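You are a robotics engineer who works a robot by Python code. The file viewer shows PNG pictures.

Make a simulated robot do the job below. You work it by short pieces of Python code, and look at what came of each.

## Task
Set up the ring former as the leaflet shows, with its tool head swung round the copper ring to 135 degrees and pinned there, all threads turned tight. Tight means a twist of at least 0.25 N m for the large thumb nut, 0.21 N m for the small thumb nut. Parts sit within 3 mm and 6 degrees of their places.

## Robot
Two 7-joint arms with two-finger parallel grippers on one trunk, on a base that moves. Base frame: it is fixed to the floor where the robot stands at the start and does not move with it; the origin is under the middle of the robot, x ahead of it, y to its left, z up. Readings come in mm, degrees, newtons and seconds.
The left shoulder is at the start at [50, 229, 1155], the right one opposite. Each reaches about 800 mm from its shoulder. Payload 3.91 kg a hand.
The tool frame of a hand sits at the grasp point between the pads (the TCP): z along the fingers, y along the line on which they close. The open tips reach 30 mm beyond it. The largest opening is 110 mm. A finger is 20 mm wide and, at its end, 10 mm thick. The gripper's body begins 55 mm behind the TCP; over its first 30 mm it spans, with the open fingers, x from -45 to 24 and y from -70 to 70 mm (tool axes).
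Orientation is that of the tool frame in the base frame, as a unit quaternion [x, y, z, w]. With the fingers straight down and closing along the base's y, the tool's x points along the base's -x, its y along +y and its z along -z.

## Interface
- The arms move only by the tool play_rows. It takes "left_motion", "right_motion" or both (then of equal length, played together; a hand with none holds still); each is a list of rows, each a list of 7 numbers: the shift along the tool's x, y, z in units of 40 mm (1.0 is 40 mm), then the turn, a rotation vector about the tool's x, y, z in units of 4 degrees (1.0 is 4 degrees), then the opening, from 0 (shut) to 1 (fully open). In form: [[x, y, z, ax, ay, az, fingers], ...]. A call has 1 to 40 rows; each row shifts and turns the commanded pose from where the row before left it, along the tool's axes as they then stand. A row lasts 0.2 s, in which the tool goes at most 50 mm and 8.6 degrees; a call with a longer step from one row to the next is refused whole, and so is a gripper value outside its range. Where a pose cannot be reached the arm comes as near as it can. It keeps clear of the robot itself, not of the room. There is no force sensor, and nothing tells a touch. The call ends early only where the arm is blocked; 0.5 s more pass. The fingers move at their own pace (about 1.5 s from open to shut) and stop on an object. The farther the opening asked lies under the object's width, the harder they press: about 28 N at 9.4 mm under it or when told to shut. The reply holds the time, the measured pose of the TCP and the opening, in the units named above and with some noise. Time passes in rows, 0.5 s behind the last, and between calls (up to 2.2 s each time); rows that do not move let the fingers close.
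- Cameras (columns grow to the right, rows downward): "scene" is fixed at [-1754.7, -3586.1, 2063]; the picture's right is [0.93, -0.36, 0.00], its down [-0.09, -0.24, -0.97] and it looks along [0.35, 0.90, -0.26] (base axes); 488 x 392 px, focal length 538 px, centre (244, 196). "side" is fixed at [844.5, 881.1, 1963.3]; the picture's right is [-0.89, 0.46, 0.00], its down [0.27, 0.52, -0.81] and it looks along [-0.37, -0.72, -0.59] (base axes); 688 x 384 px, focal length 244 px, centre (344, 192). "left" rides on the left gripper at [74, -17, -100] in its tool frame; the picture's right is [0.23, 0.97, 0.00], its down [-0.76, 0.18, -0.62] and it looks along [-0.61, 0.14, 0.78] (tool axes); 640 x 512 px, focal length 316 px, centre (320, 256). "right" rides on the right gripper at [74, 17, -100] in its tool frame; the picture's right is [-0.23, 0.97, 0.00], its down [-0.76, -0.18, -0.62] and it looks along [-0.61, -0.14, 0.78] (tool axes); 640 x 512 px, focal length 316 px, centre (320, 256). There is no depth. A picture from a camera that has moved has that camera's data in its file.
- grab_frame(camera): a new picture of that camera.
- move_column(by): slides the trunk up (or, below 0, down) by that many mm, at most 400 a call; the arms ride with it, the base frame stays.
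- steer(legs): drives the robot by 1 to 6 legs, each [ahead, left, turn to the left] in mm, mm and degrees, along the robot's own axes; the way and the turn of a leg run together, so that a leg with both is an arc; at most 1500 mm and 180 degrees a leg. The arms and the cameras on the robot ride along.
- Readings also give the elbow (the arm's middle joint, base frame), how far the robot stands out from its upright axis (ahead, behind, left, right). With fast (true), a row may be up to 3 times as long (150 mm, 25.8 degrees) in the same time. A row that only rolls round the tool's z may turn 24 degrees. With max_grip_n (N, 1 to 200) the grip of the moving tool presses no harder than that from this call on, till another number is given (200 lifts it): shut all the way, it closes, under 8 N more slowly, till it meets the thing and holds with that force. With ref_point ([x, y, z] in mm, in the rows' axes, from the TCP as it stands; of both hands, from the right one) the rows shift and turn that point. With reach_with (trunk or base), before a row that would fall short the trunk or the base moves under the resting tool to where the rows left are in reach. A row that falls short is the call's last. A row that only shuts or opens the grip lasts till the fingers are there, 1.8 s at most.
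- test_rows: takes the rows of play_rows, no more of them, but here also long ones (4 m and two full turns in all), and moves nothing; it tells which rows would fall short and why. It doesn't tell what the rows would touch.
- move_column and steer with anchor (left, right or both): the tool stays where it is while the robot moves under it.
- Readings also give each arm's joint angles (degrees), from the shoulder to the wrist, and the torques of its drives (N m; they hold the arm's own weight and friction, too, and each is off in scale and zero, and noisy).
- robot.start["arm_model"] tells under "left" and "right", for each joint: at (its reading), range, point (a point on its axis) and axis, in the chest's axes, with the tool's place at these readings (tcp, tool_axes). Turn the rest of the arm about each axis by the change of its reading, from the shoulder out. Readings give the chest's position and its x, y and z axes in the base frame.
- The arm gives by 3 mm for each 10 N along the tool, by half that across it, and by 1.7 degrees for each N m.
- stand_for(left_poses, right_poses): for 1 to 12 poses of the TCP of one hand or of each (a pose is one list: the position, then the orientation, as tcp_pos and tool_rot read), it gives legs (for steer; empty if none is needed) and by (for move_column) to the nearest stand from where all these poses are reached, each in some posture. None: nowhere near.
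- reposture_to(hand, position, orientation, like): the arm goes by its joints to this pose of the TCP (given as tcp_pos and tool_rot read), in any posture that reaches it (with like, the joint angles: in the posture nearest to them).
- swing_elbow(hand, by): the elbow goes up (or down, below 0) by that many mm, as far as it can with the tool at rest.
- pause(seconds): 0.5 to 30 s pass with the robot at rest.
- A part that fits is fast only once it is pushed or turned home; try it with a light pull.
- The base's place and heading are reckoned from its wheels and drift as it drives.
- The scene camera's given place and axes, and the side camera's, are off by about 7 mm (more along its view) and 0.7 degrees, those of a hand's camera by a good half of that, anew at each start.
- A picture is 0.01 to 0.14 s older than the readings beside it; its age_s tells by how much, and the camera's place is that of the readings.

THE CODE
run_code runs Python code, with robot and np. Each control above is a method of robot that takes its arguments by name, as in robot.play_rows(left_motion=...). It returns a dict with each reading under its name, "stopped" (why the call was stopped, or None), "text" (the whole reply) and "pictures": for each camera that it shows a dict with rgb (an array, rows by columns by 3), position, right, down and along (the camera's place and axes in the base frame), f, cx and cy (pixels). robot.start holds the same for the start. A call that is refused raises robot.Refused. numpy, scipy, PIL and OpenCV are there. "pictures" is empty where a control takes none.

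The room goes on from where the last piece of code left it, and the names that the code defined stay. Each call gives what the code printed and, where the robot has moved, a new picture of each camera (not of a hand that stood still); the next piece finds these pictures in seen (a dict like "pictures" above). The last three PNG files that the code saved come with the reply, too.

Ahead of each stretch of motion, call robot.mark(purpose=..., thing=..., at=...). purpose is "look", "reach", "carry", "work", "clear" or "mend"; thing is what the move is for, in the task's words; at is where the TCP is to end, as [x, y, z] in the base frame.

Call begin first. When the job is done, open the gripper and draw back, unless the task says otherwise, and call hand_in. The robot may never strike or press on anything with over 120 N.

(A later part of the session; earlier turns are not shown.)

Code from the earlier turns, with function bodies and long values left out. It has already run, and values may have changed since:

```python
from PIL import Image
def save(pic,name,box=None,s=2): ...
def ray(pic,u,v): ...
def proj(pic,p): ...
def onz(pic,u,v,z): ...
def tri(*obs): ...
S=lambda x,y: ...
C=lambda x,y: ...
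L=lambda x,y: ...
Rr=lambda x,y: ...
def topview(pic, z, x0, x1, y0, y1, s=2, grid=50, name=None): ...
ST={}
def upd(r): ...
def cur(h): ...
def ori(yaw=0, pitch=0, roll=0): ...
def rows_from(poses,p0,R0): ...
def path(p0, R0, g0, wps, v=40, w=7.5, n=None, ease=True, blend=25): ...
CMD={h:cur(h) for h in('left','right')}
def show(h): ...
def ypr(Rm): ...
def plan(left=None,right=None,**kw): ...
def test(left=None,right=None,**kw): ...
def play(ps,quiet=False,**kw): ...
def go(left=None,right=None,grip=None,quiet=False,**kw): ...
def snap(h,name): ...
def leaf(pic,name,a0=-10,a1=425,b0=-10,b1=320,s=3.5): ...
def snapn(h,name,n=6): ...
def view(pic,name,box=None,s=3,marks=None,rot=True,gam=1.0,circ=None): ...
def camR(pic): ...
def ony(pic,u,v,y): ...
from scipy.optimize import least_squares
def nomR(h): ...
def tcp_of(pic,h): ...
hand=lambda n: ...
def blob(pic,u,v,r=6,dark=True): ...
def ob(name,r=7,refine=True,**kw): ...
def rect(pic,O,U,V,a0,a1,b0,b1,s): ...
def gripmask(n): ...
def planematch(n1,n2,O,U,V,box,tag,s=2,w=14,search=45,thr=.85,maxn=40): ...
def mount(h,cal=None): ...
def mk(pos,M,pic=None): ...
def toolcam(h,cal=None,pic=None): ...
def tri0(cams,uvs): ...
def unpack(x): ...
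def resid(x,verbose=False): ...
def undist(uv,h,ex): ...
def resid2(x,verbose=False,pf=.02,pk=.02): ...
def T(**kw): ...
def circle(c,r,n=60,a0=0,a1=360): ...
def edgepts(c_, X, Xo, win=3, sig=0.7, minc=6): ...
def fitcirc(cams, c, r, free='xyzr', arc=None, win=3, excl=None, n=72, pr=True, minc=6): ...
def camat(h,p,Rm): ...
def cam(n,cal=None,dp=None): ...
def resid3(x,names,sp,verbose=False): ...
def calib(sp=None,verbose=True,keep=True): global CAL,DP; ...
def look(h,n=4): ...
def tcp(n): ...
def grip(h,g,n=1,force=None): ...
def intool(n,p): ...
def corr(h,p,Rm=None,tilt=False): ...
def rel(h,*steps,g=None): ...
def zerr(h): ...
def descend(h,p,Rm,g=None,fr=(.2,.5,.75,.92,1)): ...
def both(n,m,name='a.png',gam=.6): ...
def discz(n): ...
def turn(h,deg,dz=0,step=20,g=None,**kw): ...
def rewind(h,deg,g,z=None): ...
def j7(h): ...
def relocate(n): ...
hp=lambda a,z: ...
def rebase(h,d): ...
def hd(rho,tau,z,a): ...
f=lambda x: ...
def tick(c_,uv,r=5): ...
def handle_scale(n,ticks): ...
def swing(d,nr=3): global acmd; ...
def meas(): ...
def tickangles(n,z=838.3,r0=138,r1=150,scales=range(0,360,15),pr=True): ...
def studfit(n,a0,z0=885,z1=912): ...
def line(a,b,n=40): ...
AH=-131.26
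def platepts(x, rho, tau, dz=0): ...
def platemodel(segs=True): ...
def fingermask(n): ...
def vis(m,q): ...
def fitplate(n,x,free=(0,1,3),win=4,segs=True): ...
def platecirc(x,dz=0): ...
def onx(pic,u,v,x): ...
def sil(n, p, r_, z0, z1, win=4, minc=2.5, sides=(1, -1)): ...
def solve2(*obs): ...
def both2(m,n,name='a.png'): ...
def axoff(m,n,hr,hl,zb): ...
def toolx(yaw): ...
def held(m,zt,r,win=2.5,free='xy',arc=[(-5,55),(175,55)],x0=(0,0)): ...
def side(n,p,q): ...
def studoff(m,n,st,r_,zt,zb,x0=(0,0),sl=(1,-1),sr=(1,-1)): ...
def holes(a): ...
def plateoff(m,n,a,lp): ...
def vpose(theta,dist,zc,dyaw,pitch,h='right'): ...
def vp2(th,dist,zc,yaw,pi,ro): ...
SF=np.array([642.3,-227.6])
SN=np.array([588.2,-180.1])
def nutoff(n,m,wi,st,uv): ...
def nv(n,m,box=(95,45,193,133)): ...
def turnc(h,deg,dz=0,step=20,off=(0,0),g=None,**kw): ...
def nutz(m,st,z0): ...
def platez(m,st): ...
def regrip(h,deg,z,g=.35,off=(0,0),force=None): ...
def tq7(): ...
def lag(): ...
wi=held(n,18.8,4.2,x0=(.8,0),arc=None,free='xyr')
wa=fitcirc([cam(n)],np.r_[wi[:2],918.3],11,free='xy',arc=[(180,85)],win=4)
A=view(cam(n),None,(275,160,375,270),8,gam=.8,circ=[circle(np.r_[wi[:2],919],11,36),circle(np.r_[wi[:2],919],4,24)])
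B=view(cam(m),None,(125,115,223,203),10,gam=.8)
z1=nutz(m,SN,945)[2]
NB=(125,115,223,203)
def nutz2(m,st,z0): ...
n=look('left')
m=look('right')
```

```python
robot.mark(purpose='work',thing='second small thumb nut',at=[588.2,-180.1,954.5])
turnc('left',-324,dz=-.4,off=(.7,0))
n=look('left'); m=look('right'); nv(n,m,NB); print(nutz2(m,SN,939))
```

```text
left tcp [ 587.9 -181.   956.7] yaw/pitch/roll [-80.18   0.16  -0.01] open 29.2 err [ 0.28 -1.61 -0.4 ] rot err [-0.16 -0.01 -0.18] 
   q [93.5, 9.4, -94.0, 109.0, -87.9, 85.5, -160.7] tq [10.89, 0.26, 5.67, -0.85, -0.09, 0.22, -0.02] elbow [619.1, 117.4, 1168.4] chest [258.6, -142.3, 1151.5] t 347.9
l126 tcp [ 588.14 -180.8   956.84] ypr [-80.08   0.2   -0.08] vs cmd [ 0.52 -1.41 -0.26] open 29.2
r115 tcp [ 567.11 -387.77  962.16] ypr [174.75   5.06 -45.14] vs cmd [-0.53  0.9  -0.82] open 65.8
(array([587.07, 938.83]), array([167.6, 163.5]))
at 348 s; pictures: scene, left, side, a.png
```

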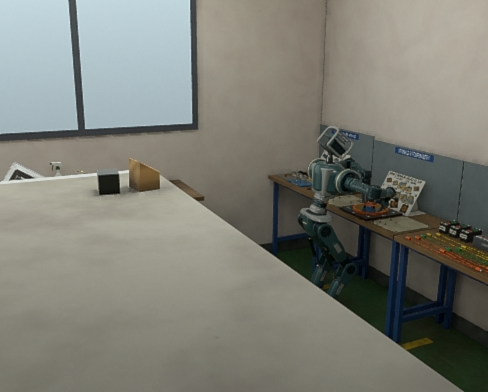

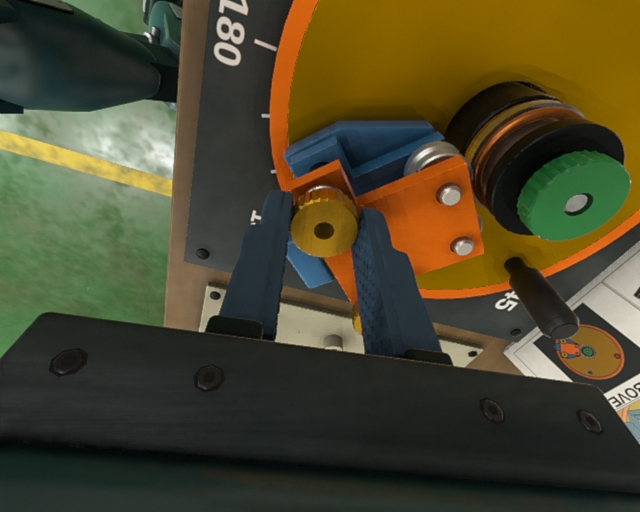

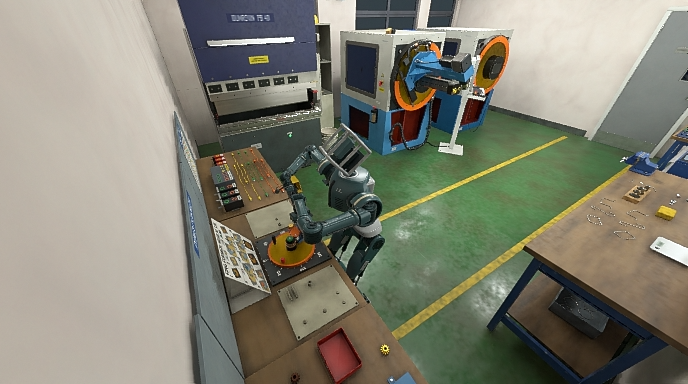

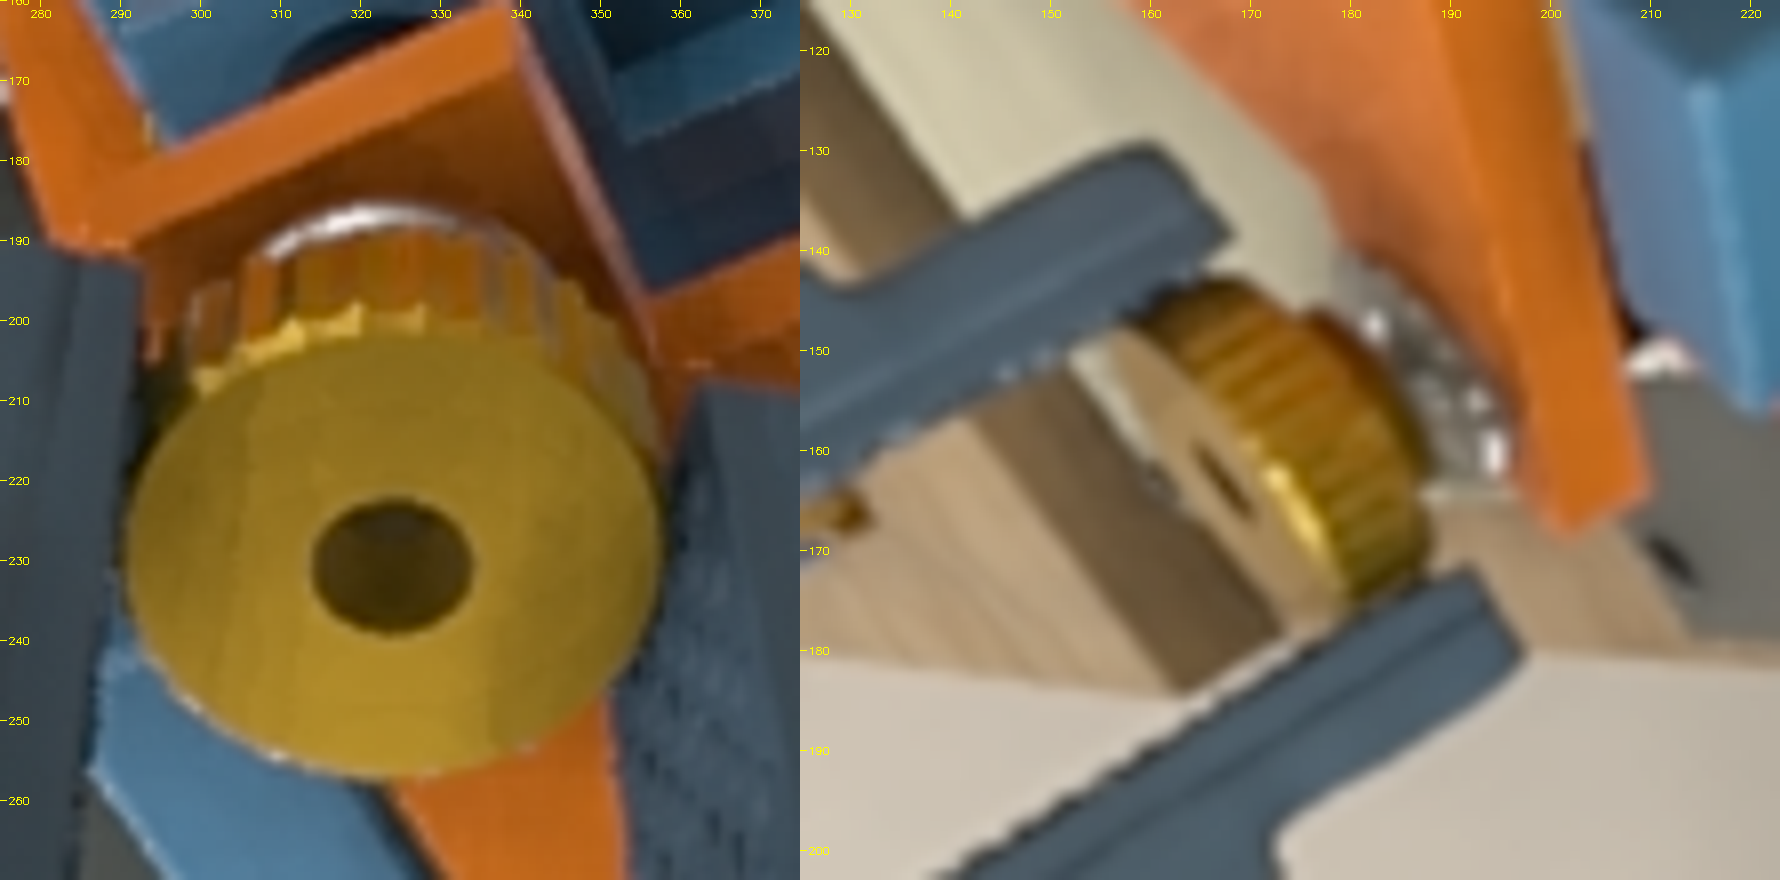

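```python
zs=[958.6,957.5,956.4]; off=[.6,.3,.2]
for i in range(3):
    regrip('left',324,zs[i],off=(off[i],0))
    turnc('left',-324,dz=-1.2,off=(.2,0))
    m=look('right'); z=nutz2(m,SN,937.7-1.1*i); print(z)
    if tq7()<-.12 or abs(z[0][1]-(937.75-1.12*i))>.6: print('stop'); break
n=look('left'); nv(n,m,NB)
```

```text
left tcp [ 587.3 -180.   957.7] yaw/pitch/roll [-115.83    0.04   -0.16] open 28.8 err [-0.22 -1.2  -0.9 ] rot err [0.04 0.16 0.17] 
   q [102.1, 8.2, -101.2, 108.9, -81.3, 77.4, 162.6] tq [11.76, 1.13, 6.76, -2.54, -0.25, 0.06, -0.01] elbow [613.1, 114.2, 1211.4] chest [260.0, -141.3, 1149.7] t 352.5
left tcp [ 588.3 -180.8  956.7] yaw/pitch/roll [-79.86  -0.01  -0.16] open 28.7 err [ 0.66 -1.98 -0.7 ] rot err [-0.01  0.16  0.14] 
   q [93.1, 9.3, -93.8, 108.8, -88.0, 85.8, -160.6] tq [12.18, 0.33, 6.98, -2.26, -0.56, 0.16, -0.04] elbow [617.9, 117.9, 1168.5] chest [258.2, -141.7, 1151.3] t 356.5
r116 tcp [ 567.02 -387.67  962.45] ypr [174.75   5.03 -45.13] vs cmd [-0.63  1.   -0.54] open 65.8
(array([587.25, 937.71]), array([168.8, 162.4]))
left tcp [ 588.7 -181.1  957.5] yaw/pitch/roll [-115.83    0.16    0.04] open 28.4 err [ 1.11 -2.58  0.  ] rot err [-0.16  0.04  0.17] 
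   q [101.1, 8.3, -101.2, 109.0, -82.5, 77.4, 162.9] tq [12.13, 1.14, 7.05, -2.62, -0.34, 0.04, -0.03] elbow [617.4, 113.2, 1208.1] chest [258.7, -141.5, 1153.9] t 361.2
left tcp [ 587.9 -180.6  955.8] yaw/pitch/roll [-80.34   0.16  -0.01] open 28.3 err [ 0.19 -2.06 -0.5 ] rot err [-0.16 -0.01 -0.34] 
   q [92.7, 9.4, -94.0, 109.0, -88.6, 85.7, -160.9] tq [11.44, 0.66, 6.0, -1.71, -0.48, 0.08, -0.04] elbow [619.2, 119.5, 1167.0] chest [258.5, -141.5, 1154.2] t 365.4
r117 tcp [ 567.02 -387.67  962.5 ] ypr [174.75   5.02 -45.14] vs cmd [-0.62  1.   -0.48] open 65.8
(array([587.41, 936.59]), array([169.9, 161.6]))
left tcp [ 588.3 -179.5  955.2] yaw/pitch/roll [-115.83   -0.18   -0.29] open 28.7 err [ 0.62 -1.16 -1.2 ] rot err [0.29 0.18 0.17] 
   q [100.3, 8.3, -100.6, 108.8, -82.9, 78.3, 162.9] tq [12.27, 0.95, 6.47, -2.17, -0.36, -0.01, 0.05] elbow [613.6, 113.3, 1205.6] chest [259.1, -141.7, 1151.3] t 370.5
left tcp [ 588.1 -181.5  953.9] yaw/pitch/roll [-79.93   0.07  -0.09] open 28.7 err [ 0.3  -3.14 -1.3 ] rot err [-0.09  0.07  0.07] 
   q [93.2, 9.3, -94.4, 108.8, -88.1, 85.3, -160.7] tq [11.13, 0.18, 6.39, -2.38, -0.58, 0.02, 0.02] elbow [618.4, 118.3, 1166.7] chest [258.8, -141.8, 1151.3] t 374.5
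r118 tcp [ 566.92 -387.77  962.45] ypr [174.76   5.02 -45.14] vs cmd [-0.73  0.9  -0.54] open 65.8
(array([587.45, 935.37]), array([170.9, 160.7]))
l127 tcp [ 587.83 -180.99  953.58] ypr [-80.02   0.11  -0.1 ] vs cmd [ 0.03 -2.63 -1.62] open 28.7
at 375 s; pictures: scene, left, side, a.png
```

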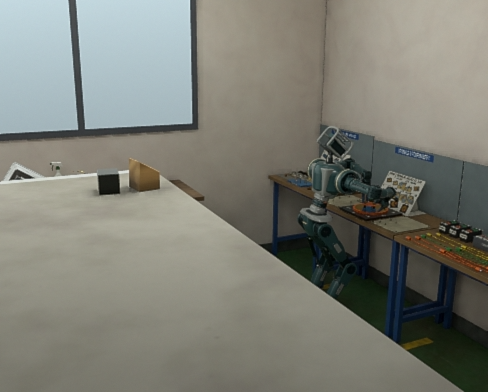

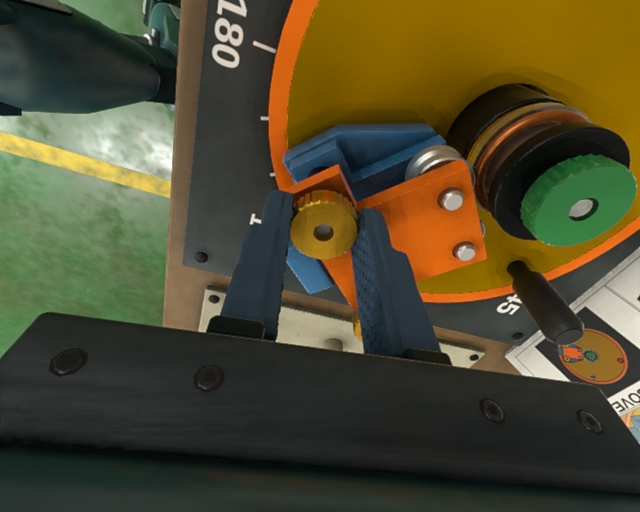

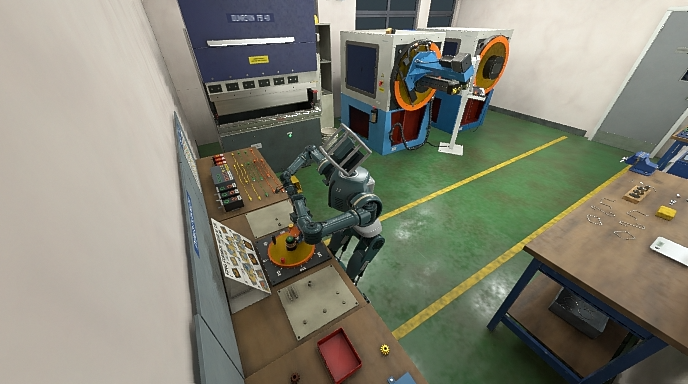

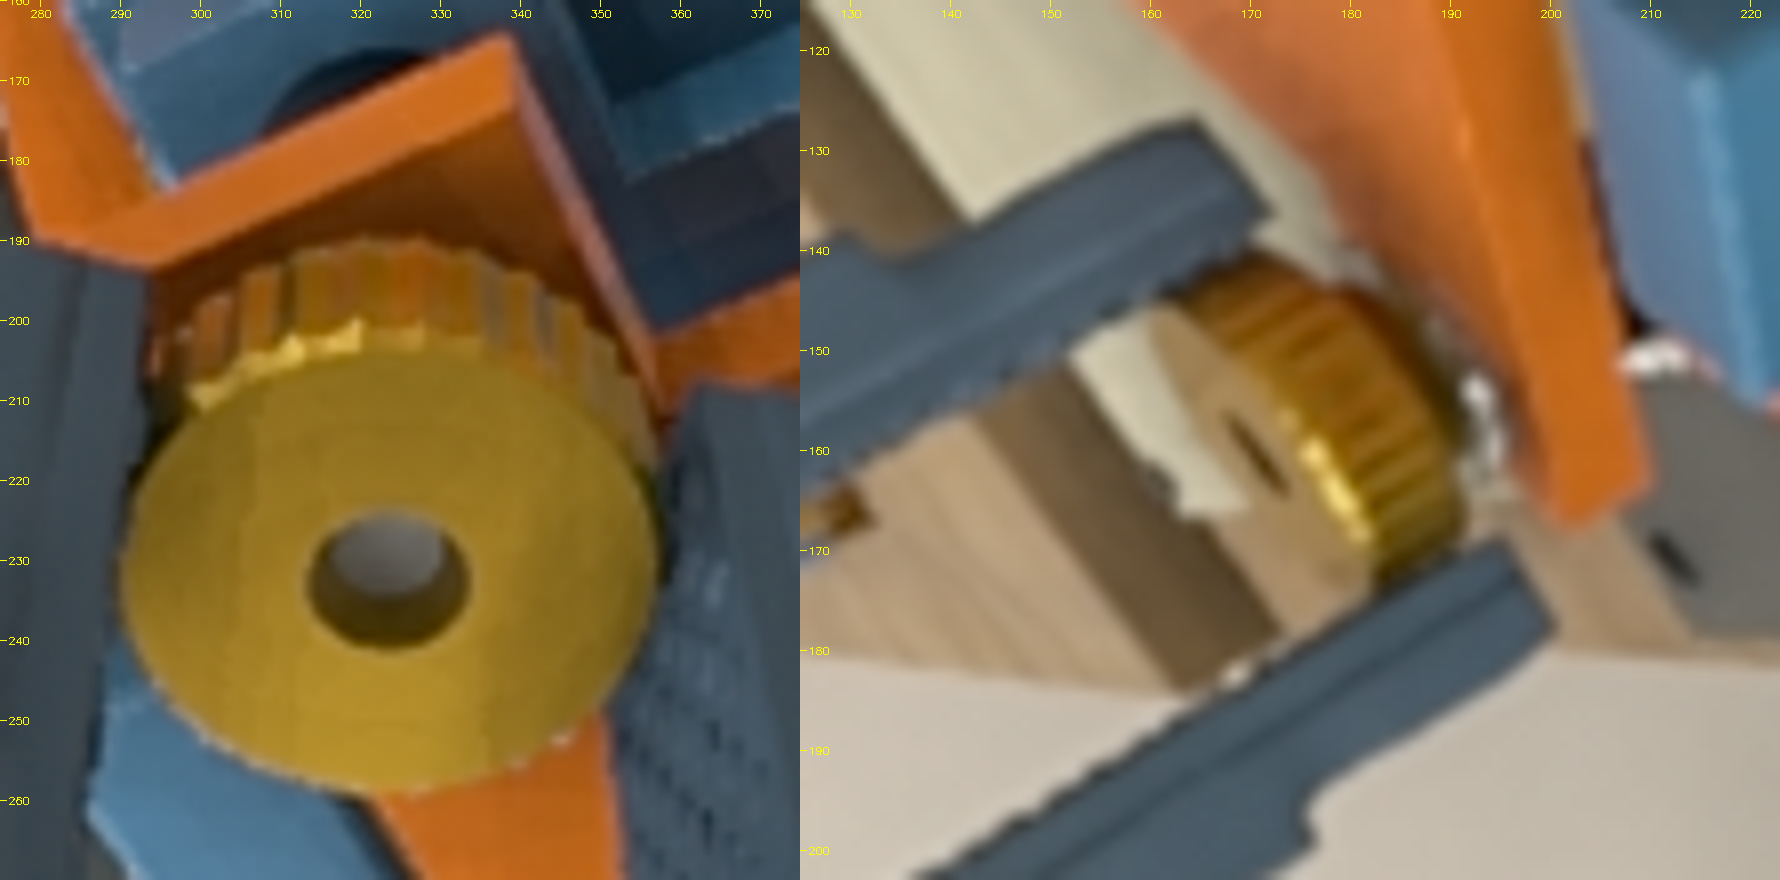

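```python
p,Rm=CMD['left']; o=Rm.inv().apply([0,-1.1,0])[:2]
regrip('left',276,955.6,off=tuple(o))
tot=0; hist=[]
for d in (130,)+(12,)*7:
    turnc('left',-d,dz=(-.45 if d>50 else 0),quiet=True); tot+=d
    print(tot,'tq',tq7(),'lag %.2f'%lag(),'zerr %.1f'%zerr('left'),'open',ST['left_opening'],ST['left_joint torques'])
    hist.append(tq7())
    if tq7()<-.37 or (len(hist)>3 and min(hist)<-.3 and tq7()>min(hist)+.03): break
n=look('left'); m=look('right'); nv(n,m,NB); print(nutz2(m,SN,935))
```

```text
left tcp [ 588.5 -180.3  951.2] yaw/pitch/roll [-163.9   -0.     0. ] open 28.2 err [ 0.7  -0.84 -4.4 ] rot err [-0.  -0.   0.1] 
   q [98.3, 8.6, -99.3, 108.7, -84.6, 79.8, 115.0] tq [11.93, -0.36, 6.91, -2.24, -0.16, -0.32, 0.1] elbow [615.1, 111.1, 1194.7] chest [258.7, -141.8, 1152.7] t 378.6
130 tq -0.06 lag -0.34 zerr -1.9 open 28.5 [11.99, 0.75, 6.83, -1.83, -0.38, 0.05, -0.06]
142 tq -0.12 lag 0.00 zerr -1.9 open 28.5 [12.4, 0.73, 7.03, -1.82, -0.48, -0.04, -0.12]
154 tq -0.18 lag 0.20 zerr -2.0 open 28.5 [12.22, 0.53, 7.35, -1.75, -0.56, -0.05, -0.18]
166 tq -0.36 lag 0.49 zerr -2.0 open 28.5 [12.66, 0.73, 6.72, -1.37, -0.56, -0.16, -0.36]
178 tq -0.47 lag 0.87 zerr -3.9 open 28.4 [11.61, -1.15, 7.65, -1.7, -0.38, -0.42, -0.47]
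l128 tcp [ 588.67 -180.33  951.93] ypr [18.91 -0.05  0.31] vs cmd [ 0.88 -0.87 -3.22] open 28.4
r119 tcp [ 567.22 -387.57  962.54] ypr [174.75   5.03 -45.12] vs cmd [-0.43  1.09 -0.45] open 65.8
(array([594.57, 935.47]), array([166. , 153.6]))
at 383 s; pictures: scene, left, side, a.png
```

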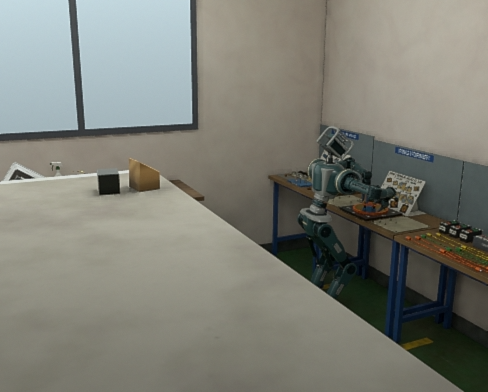

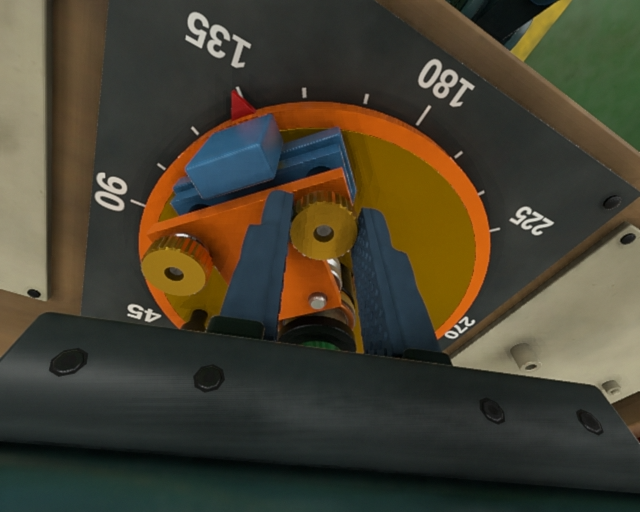

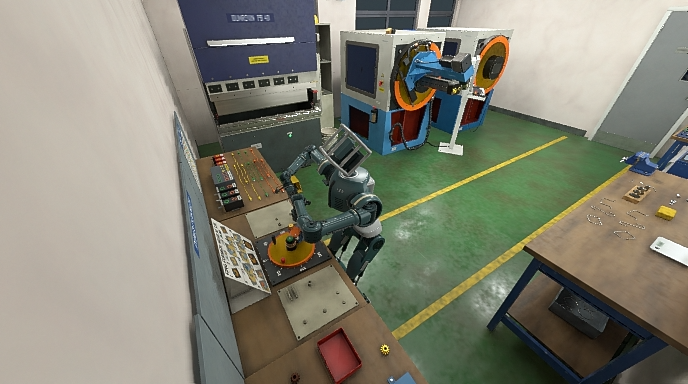

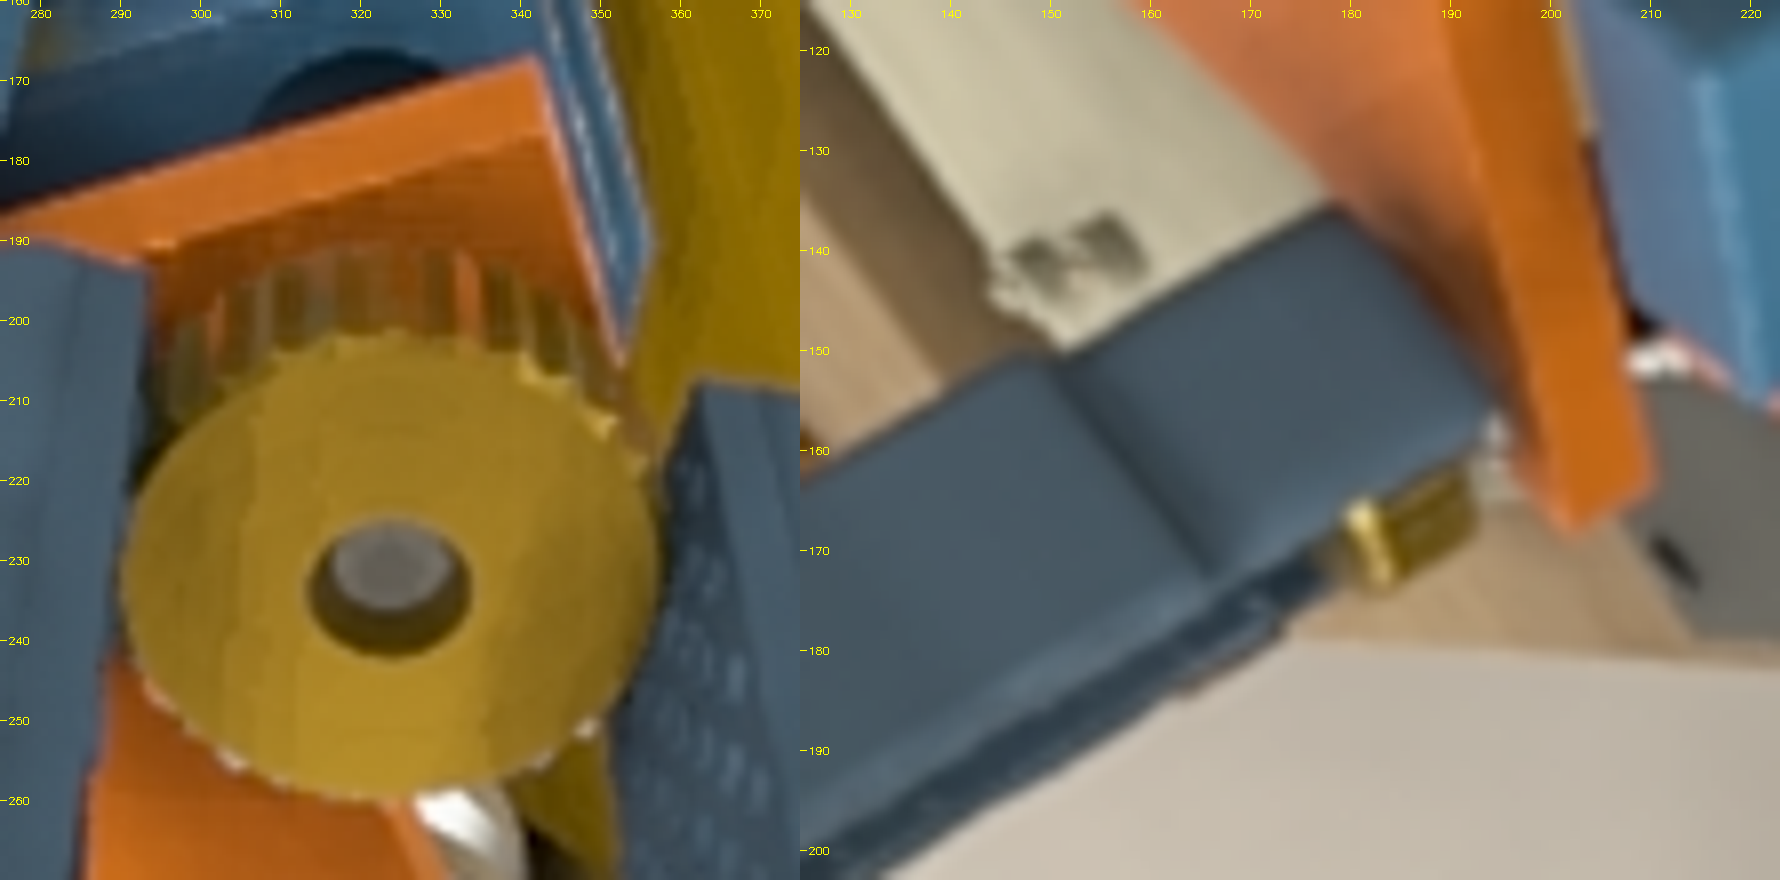

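```python
p=CMD['left'][0].copy(); Y2=ypr(CMD['left'][1])[0]
END=(545,25,1075)
Lp=[(p+[0,0,10],ori(Y2),.4),(p+[0,0,32],ori(Y2),.5),((582,-150,1015),ori(Y2),.7),(END,ori(15),.7)]
r=test(left=Lp)
if 'every' in r['text']:
    robot.mark(purpose='clear',thing='second small thumb nut',at=list(END))
    play({'left':[(p,ori(Y2),.38)]},quiet=True)
    go(left=Lp)
    n=look('left'); m=look('right')
    print(nutz2(m,SN,935),nutz2(m,SF,935))
    view(cam(n),'a.png',(0,20,300,330),4,gam=.85); view(cam(m),'b.png',(40,0,340,200),5,gam=.85)
```

```text
every row is in reach
left tcp [ 546.3   21.6 1073. ] yaw/pitch/roll [15.17 -0.03 -0.23] open 76.7 err [ 1.3 -3.4 -2. ] rot err [-0.23 -0.03  0.17] 
   q [104.9, 51.2, -79.4, 135.2, -67.3, 98.4, -78.3] tq [9.08, -1.23, 4.76, -2.47, 0.01, 0.17, 0.05] elbow [511.1, 313.0, 1210.6] chest [258.6, -141.5, 1152.7] t 385.7
l129 tcp [ 546.97   21.4  1072.56] ypr [15.03 -0.09 -0.27] vs cmd [ 1.97 -3.6  -2.44] open 76.7
r120 tcp [ 567.35 -387.85  962.24] ypr [174.74   5.07 -45.16] vs cmd [-0.29  0.81 -0.75] open 65.8
(array([587.65, 934.63]), array([171.6, 160.7])) (array([642.38, 934.82]), array([144.2,  89.6]))
at 386 s; pictures: scene, left, side, a.png, b.png
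```

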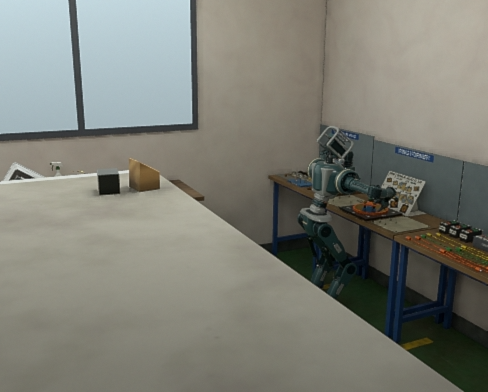

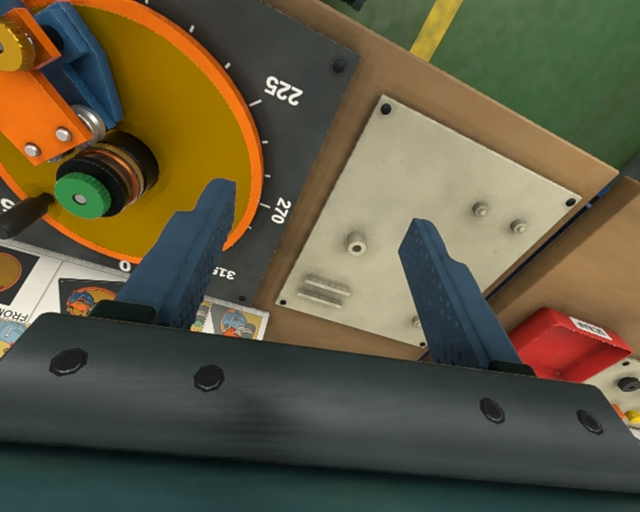

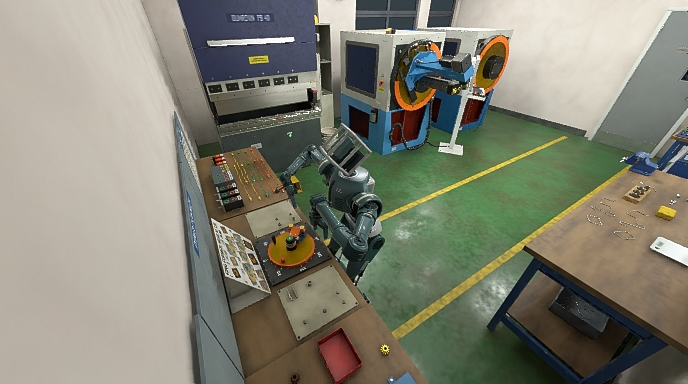

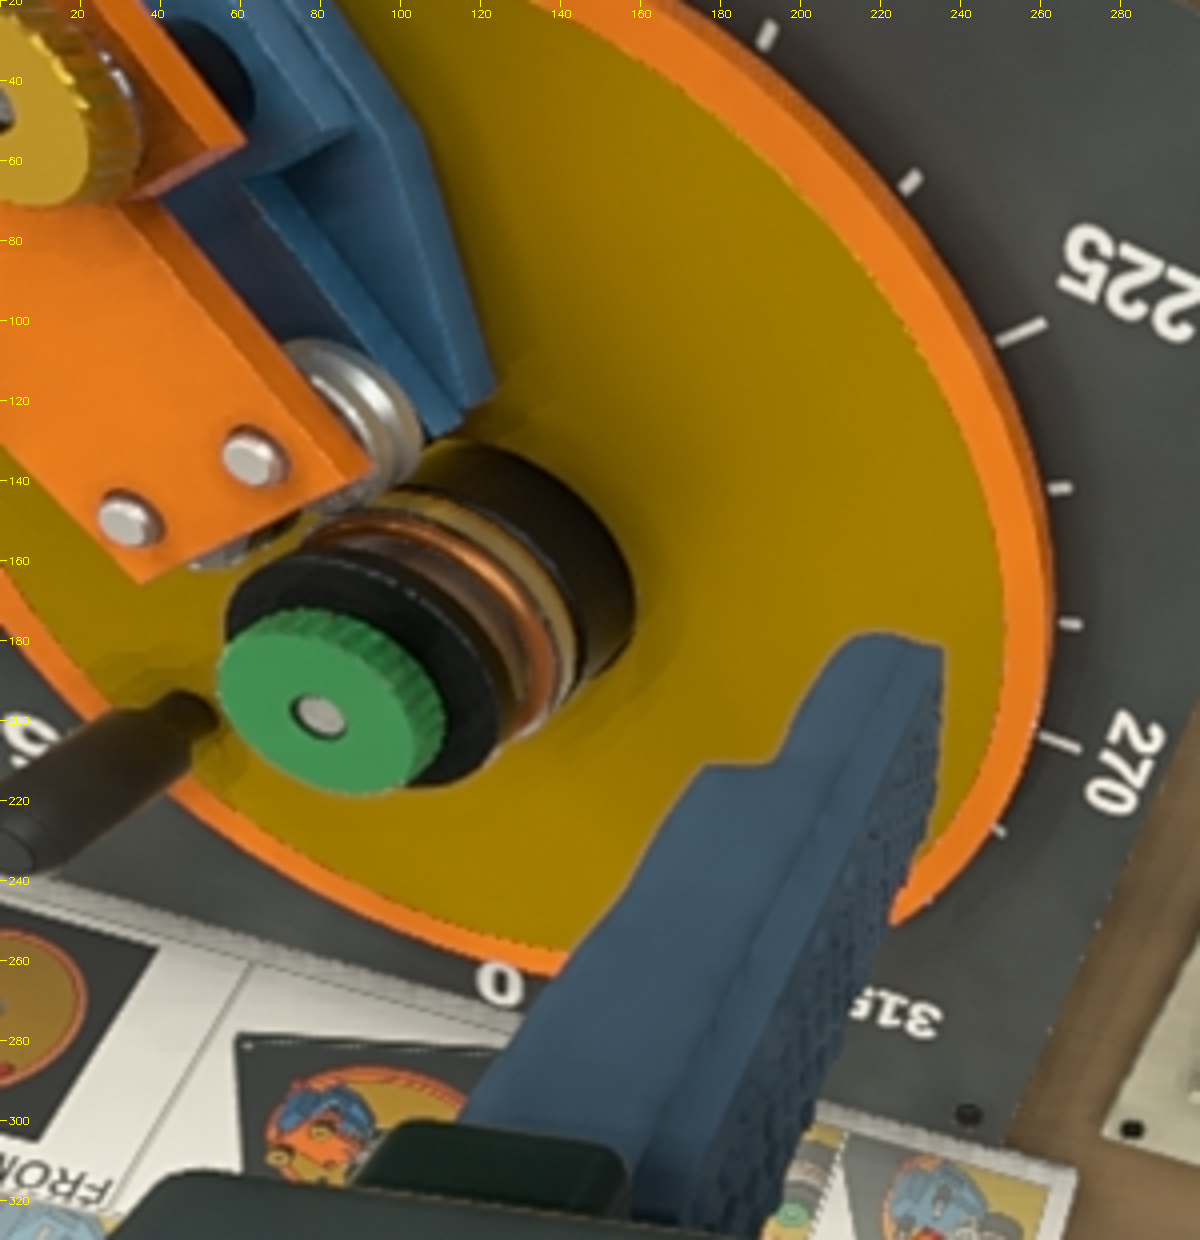

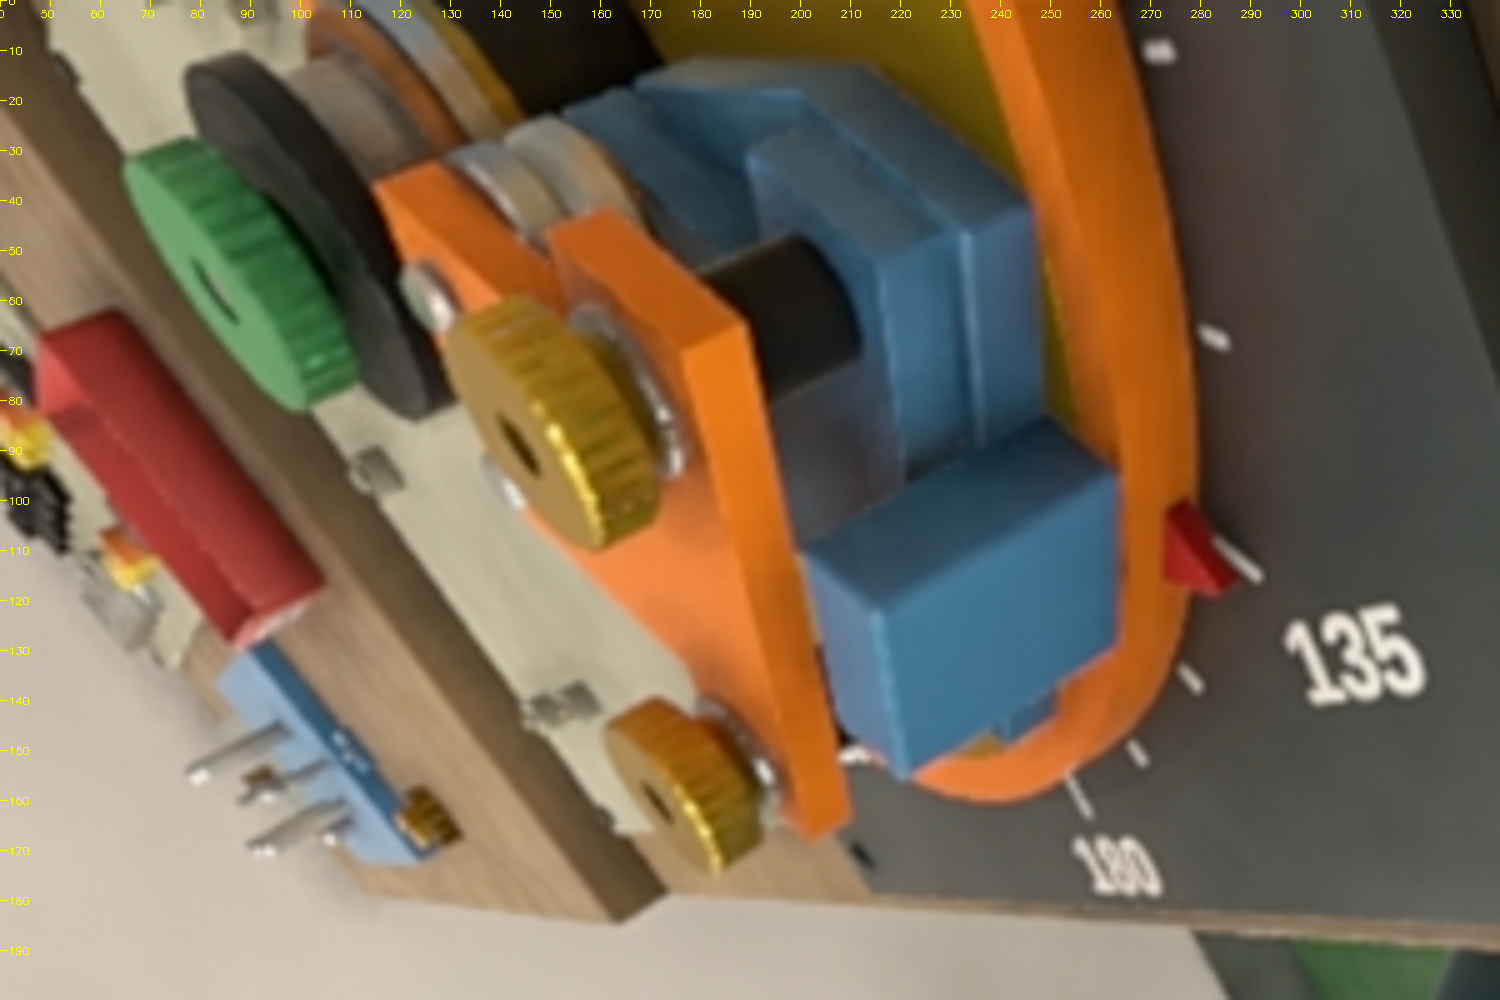

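```python
for k in ['l128','l127','l126']:
    a=fitplate(k,np.r_[hd(70,0,916.5,AH),AH],free=(0,1,3),win=3)
    d=fitcirc([cam(k)],[679.8,-130.3,858.2],124.8,free='xy',n=150,pr=False)
    print(k,'head direction',np.degrees(np.arctan2(a[1]-d[1],a[0]-d[0])),'plate yaw',a[3],'(135 tick at %.2f)'%AH)
x=fitcirc([cam('l117')],[753.6,-46.2,885],10,free='xyr',arc=[(0,100)],win=4)
sd=np.mean([np.asarray(robot.grab_frame(camera='side')['pictures']['side']['rgb'],np.float32) for i in range(8)],0)
A=view({'rgb':sd},None,(200,170,380,350),5)
B=view(cam('l128'),None,(130,30,370,270),3.75)
Image.fromarray(np.hstack([A,B])).save('a.png')
print(ST['left_opening'],ST['right_opening'],ST['left_tcp_pos'],ST['right_tcp_pos'])
```

```text
plate [ 632.44 -182.3   916.5  -130.64] n 84 in 50 mad 0.43 | in tool [-40.8  -16.23  35.31] yaw diff -149.55
l128 head direction -131.89323158628036 plate yaw -130.64434518061057 (135 tick at -131.26)
   plate [ 633.07 -183.6   916.5  -131.53] n 103 in 87 mad 0.17 | in tool [-10.35  44.16  37.03] yaw diff -51.51
l127 head direction -131.3051017890721 plate yaw -131.53223506273523 (135 tick at -131.26)
   plate [ 633.15 -183.05  916.5  -131.5 ] n 120 in 79 mad 0.35 | in tool [-9.82 44.01 40.31] yaw diff -51.42
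l126 head direction -131.12430964547588 plate yaw -131.50261167120865 (135 tick at -131.26)
   circle [753.81 -45.02 885.  ] d 21.92 n 38 in 37 mad 0.25
76.7 65.8 [546.3, 21.6, 1073.0] [567.4, -388.1, 962.3]
at 386 s; pictures: a.png
```

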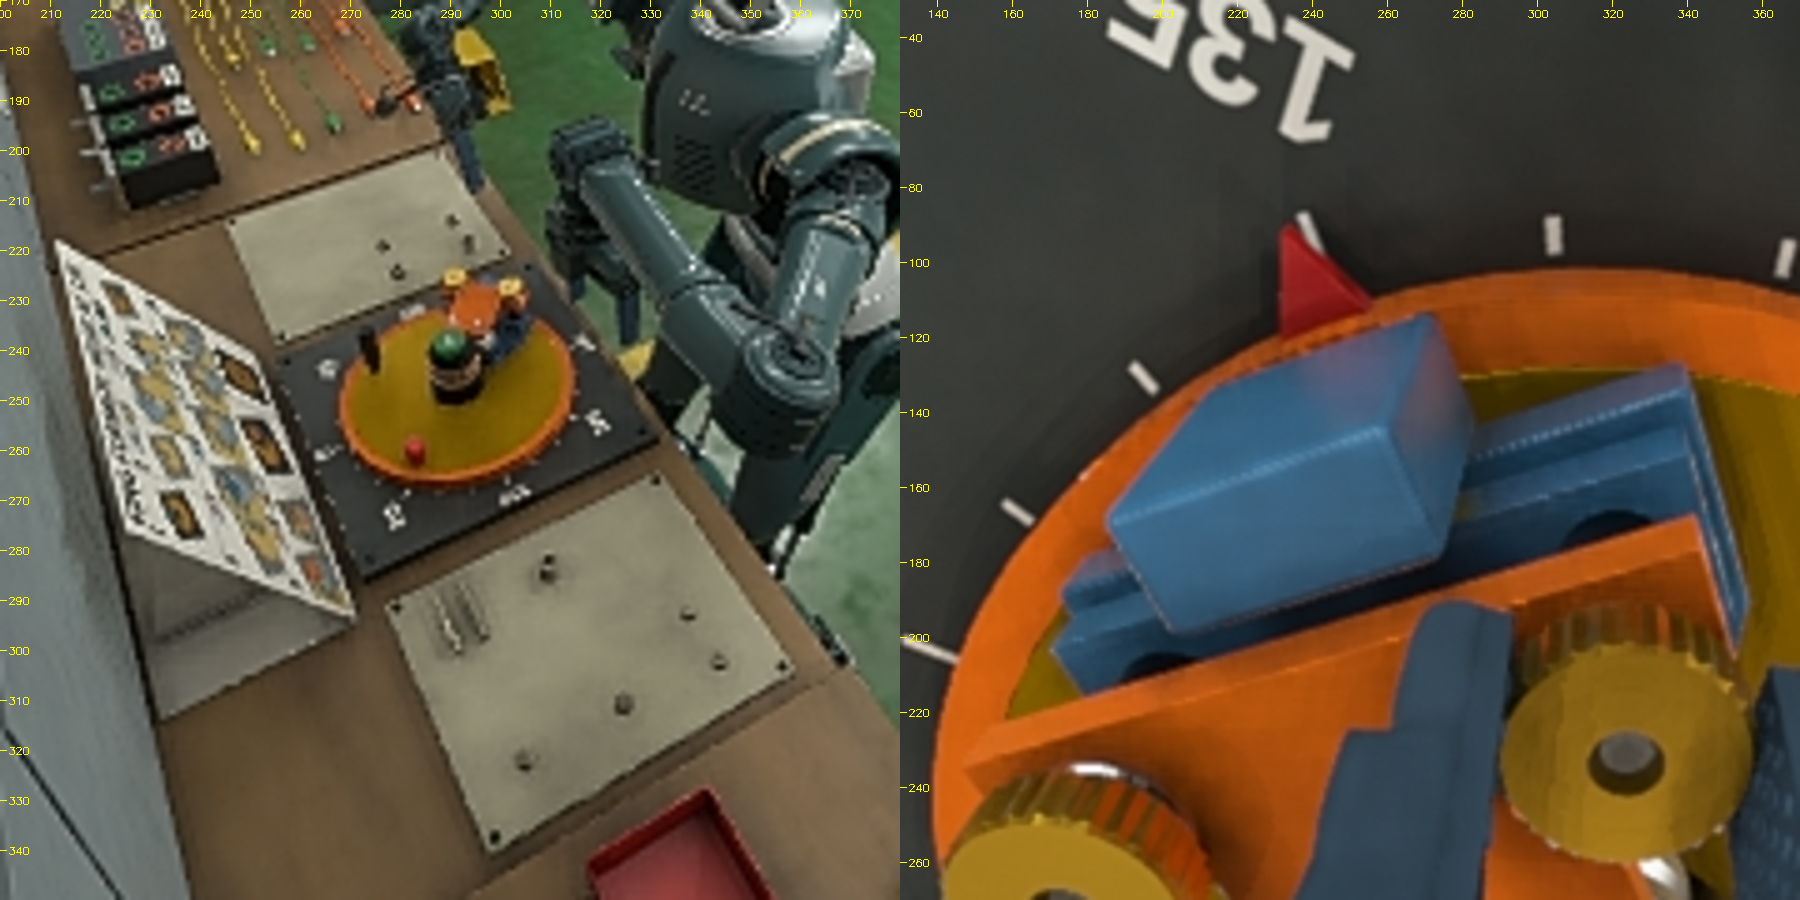

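Request:
hand_in()

```text
Handed in.
```

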